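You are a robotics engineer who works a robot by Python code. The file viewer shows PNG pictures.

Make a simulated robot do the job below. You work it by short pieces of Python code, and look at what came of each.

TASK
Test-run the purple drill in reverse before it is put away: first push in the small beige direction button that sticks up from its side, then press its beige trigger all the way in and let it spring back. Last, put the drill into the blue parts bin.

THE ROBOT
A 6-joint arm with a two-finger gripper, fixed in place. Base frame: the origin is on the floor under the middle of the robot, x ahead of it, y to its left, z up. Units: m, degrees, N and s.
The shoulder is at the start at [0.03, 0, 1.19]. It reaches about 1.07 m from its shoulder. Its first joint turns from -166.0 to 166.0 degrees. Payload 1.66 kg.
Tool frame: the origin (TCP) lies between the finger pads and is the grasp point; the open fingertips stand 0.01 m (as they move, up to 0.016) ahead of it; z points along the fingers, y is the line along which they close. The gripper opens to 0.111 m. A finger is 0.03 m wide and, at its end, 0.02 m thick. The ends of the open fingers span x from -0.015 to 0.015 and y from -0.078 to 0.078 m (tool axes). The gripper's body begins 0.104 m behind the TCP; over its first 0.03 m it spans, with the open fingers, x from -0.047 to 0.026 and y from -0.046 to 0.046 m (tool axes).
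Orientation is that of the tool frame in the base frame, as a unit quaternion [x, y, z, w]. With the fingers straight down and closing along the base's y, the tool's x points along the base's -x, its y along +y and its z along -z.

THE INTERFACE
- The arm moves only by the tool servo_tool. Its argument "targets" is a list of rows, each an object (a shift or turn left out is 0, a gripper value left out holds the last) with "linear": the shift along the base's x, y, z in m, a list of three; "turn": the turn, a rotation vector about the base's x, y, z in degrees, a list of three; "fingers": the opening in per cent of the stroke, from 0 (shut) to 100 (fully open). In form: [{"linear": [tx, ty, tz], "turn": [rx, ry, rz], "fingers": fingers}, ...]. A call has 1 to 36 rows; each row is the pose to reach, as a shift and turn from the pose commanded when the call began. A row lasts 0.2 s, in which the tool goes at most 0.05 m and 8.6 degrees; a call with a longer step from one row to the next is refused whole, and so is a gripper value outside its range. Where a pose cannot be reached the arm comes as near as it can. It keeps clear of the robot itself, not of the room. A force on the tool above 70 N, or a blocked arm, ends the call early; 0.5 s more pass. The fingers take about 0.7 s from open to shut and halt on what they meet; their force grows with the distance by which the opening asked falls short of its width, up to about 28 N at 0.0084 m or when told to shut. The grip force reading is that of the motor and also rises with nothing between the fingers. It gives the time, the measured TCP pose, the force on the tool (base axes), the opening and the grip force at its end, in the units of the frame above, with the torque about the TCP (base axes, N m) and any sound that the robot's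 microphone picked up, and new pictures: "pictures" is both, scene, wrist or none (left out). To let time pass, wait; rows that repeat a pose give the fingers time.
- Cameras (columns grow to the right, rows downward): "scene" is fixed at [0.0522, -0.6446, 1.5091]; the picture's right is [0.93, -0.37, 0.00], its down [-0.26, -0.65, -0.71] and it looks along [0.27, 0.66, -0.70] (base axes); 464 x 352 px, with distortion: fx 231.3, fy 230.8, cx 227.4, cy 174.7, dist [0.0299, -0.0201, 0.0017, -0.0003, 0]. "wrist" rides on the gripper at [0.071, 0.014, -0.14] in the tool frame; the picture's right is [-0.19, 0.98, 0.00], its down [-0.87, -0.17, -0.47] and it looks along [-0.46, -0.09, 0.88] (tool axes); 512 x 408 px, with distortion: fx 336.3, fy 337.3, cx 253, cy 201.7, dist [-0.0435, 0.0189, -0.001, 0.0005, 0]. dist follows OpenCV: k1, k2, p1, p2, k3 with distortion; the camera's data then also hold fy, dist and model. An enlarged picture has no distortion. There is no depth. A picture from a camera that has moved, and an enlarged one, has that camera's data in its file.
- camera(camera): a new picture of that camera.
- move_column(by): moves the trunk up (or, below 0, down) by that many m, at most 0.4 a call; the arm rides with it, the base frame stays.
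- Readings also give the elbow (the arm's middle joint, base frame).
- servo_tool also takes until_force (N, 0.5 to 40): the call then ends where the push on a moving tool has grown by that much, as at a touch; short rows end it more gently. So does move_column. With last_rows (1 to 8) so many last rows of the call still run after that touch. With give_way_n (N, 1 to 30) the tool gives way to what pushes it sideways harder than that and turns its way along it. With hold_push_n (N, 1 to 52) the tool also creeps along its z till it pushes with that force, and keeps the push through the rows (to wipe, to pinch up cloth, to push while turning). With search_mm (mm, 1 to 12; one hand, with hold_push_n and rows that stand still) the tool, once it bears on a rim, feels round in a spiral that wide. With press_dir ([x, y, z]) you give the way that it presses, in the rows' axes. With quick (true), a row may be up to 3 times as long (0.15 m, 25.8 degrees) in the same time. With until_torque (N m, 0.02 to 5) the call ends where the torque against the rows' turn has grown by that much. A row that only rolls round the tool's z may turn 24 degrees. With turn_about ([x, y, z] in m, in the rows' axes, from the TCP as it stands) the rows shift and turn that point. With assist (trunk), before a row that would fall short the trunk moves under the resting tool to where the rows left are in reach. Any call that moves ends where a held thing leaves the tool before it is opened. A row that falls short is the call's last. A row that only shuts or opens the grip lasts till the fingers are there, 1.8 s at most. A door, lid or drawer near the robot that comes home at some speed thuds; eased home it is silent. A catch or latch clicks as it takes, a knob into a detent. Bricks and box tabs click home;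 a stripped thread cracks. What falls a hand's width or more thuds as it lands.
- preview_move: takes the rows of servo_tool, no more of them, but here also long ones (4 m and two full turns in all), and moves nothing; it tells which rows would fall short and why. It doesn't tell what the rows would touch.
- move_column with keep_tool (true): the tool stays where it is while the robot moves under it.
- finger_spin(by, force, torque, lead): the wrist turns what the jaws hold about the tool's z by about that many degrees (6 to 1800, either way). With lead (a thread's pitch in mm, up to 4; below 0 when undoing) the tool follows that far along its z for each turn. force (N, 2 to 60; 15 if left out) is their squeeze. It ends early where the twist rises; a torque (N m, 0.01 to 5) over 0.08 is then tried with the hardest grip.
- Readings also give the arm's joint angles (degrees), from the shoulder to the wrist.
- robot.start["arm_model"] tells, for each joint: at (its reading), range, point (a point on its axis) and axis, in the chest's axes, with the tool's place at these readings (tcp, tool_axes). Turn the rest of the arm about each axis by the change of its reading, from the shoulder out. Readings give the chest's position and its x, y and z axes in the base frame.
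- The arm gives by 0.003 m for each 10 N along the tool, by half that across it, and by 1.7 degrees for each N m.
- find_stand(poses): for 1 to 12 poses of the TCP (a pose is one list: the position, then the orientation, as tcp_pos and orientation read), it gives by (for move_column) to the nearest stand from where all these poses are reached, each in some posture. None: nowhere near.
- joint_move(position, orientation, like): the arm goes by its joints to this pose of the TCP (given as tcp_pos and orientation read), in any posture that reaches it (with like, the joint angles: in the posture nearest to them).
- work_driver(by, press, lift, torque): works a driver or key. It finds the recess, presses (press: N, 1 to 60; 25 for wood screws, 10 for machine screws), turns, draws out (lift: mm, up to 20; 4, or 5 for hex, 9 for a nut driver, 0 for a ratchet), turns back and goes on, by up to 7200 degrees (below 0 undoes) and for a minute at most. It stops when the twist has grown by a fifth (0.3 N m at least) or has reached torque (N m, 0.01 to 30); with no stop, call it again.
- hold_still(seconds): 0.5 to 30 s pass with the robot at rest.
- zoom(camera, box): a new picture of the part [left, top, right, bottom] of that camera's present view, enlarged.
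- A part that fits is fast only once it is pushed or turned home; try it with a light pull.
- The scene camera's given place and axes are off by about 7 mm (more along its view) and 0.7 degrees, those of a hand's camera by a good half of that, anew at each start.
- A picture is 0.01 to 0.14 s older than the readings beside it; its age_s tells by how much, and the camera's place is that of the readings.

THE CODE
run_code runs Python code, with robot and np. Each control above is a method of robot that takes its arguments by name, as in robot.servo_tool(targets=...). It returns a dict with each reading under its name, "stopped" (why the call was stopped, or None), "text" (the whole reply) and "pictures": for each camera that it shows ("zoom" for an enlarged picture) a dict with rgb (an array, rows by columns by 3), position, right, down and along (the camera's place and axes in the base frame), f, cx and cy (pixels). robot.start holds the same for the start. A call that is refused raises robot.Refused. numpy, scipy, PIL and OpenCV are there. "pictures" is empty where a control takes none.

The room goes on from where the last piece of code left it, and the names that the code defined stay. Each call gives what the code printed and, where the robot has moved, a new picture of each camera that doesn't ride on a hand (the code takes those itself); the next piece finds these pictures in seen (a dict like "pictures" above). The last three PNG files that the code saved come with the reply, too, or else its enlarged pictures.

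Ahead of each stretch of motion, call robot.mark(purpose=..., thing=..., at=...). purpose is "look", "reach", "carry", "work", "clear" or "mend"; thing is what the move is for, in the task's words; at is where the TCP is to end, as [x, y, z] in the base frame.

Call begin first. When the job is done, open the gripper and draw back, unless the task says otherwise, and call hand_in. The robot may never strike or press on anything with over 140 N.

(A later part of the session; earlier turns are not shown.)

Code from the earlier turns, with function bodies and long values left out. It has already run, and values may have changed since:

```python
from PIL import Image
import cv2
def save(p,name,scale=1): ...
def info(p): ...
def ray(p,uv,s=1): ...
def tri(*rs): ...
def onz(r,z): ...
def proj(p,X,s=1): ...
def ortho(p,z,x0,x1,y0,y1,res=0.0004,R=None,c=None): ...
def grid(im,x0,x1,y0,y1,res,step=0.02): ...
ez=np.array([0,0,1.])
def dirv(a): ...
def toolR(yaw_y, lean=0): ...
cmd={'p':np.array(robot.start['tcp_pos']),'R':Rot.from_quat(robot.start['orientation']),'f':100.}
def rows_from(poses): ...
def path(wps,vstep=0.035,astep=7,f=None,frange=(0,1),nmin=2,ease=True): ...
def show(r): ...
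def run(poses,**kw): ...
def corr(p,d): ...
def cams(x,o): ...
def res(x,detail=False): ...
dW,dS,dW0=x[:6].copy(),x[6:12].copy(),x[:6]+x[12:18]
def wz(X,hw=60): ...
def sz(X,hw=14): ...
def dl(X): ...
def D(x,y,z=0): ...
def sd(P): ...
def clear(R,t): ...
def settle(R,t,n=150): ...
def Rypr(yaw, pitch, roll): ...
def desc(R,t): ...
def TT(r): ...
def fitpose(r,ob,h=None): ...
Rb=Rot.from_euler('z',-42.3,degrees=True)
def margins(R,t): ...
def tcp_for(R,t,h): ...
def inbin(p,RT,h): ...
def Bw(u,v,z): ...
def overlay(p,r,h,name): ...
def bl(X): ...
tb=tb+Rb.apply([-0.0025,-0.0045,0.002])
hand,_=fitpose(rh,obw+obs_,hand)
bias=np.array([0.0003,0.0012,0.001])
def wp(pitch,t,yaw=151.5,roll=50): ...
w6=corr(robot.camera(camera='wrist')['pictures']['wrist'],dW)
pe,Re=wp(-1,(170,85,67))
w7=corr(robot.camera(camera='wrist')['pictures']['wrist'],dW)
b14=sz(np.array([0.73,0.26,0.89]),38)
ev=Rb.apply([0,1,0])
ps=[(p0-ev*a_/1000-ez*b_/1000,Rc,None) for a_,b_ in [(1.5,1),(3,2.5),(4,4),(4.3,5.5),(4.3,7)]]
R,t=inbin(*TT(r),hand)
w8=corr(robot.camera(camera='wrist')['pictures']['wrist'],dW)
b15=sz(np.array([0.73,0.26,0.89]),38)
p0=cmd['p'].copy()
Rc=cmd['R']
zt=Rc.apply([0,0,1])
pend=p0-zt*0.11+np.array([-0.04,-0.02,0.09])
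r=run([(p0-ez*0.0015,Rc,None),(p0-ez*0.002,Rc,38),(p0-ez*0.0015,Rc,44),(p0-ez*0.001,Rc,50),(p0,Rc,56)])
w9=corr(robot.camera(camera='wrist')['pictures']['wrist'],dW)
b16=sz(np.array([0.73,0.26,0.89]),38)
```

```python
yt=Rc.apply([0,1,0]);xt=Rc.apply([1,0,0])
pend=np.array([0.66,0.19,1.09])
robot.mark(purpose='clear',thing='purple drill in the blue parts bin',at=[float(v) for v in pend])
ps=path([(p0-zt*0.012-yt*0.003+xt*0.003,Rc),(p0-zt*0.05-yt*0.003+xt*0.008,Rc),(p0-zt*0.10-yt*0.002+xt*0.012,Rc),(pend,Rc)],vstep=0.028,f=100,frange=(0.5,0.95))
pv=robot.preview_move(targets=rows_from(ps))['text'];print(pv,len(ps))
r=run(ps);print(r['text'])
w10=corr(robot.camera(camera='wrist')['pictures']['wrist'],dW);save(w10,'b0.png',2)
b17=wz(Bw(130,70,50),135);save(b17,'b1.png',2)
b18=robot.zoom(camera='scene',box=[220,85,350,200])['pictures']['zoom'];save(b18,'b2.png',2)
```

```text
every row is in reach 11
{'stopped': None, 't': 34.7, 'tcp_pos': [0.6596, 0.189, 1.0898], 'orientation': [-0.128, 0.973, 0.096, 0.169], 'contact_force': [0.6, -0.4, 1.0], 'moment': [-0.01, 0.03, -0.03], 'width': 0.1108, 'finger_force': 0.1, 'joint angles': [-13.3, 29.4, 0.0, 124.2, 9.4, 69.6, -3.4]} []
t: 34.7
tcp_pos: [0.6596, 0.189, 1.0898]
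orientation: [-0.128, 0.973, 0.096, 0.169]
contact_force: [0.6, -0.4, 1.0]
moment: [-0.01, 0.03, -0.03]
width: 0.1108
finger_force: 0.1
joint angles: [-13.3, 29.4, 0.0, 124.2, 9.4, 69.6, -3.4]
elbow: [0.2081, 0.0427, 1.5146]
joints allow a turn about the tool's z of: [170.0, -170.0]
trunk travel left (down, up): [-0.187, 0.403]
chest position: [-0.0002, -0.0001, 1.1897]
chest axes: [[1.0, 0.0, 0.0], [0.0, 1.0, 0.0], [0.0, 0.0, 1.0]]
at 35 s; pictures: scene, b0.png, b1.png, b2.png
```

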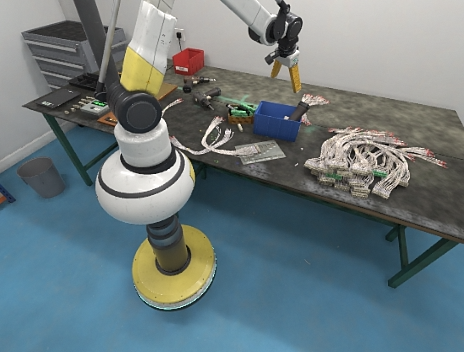

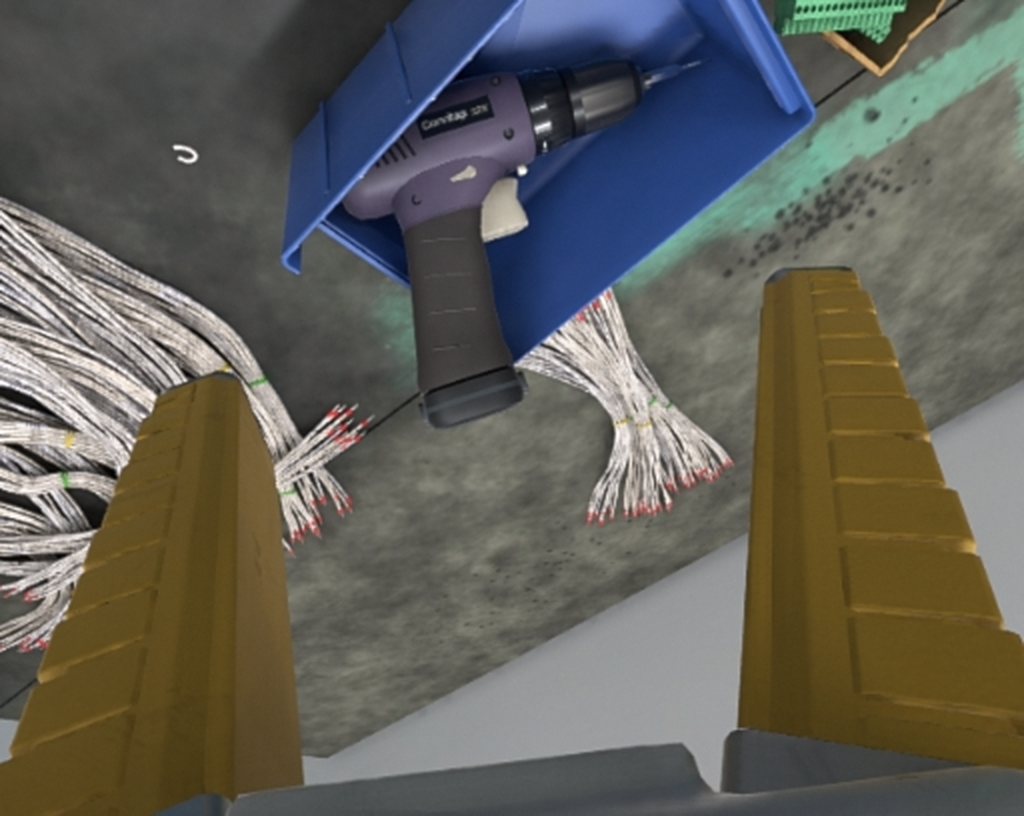

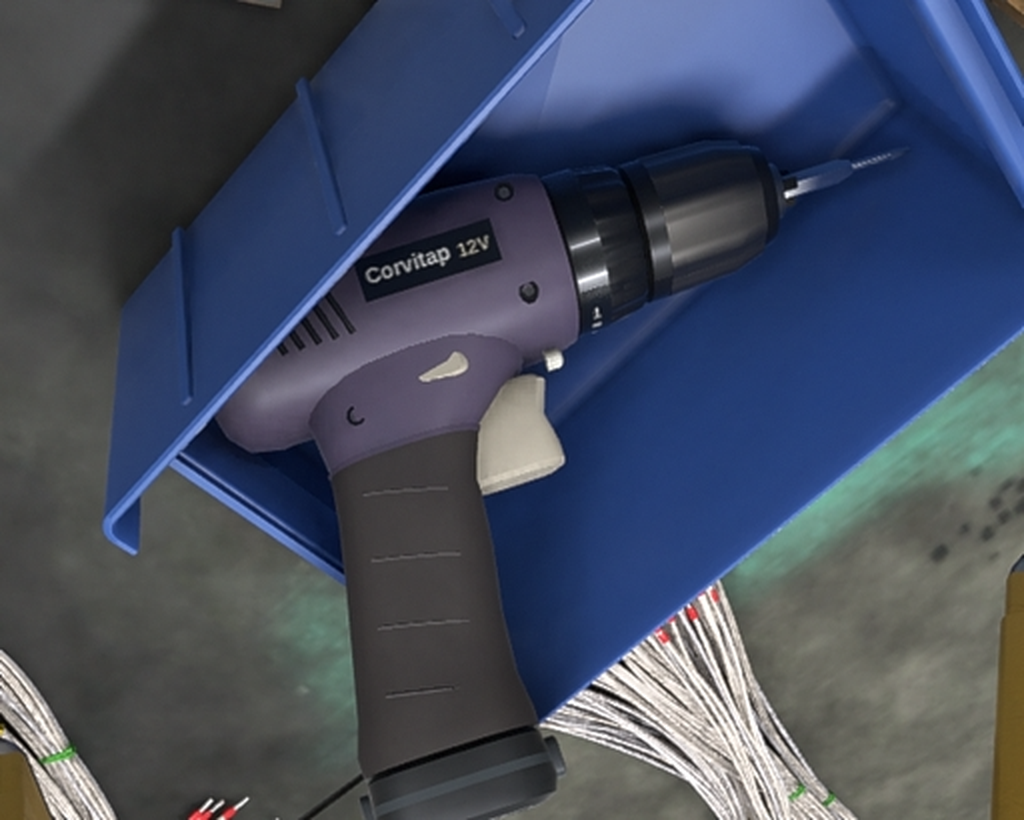

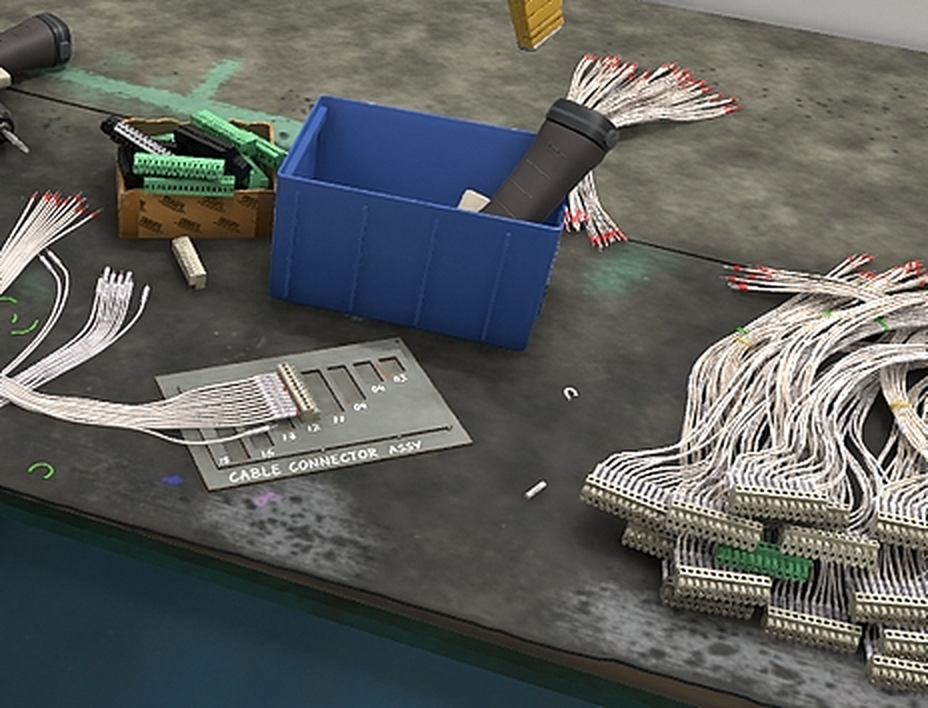

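```python
e1=sz(np.array([0.73,0.26,0.89]),38)
r=robot.hold_still(seconds=1.5)
e2=sz(np.array([0.73,0.26,0.89]),38)
im=np.concatenate([p['rgb'][90:270,240:430] for p in (b16,e1,e2)],1).astype(np.uint8)
Image.fromarray(im).resize((im.shape[1]*2,im.shape[0]*2),Image.LANCZOS).save('b0.png')
g=lambda p:cv2.cvtColor(p['rgb'][100:200,290:410].astype(np.uint8),cv2.COLOR_RGB2GRAY).astype(np.float32)
print(cv2.phaseCorrelate(g(e1),g(e2)))
```

```text
((0.012722544999760999, -0.00016430185480942328), 0.9969024893442789)
at 36 s; pictures: scene, b0.png
```

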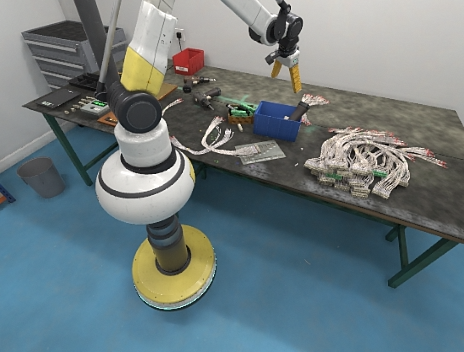

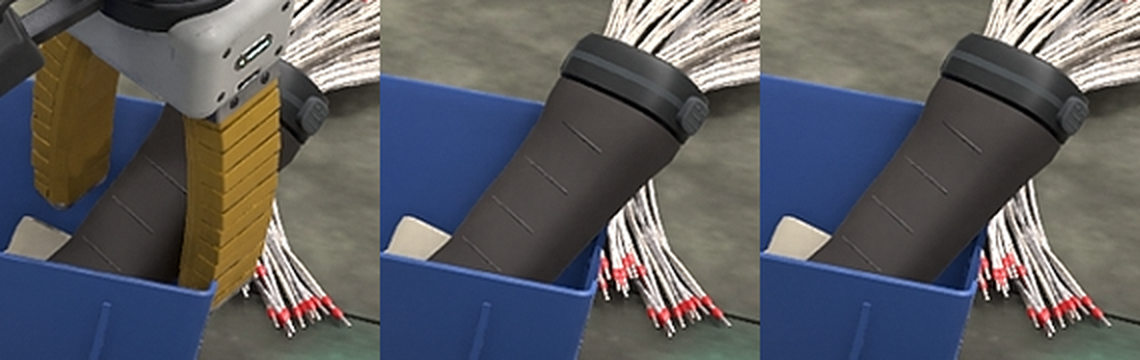

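Request:
hand_in()

```text
Handed in.
```

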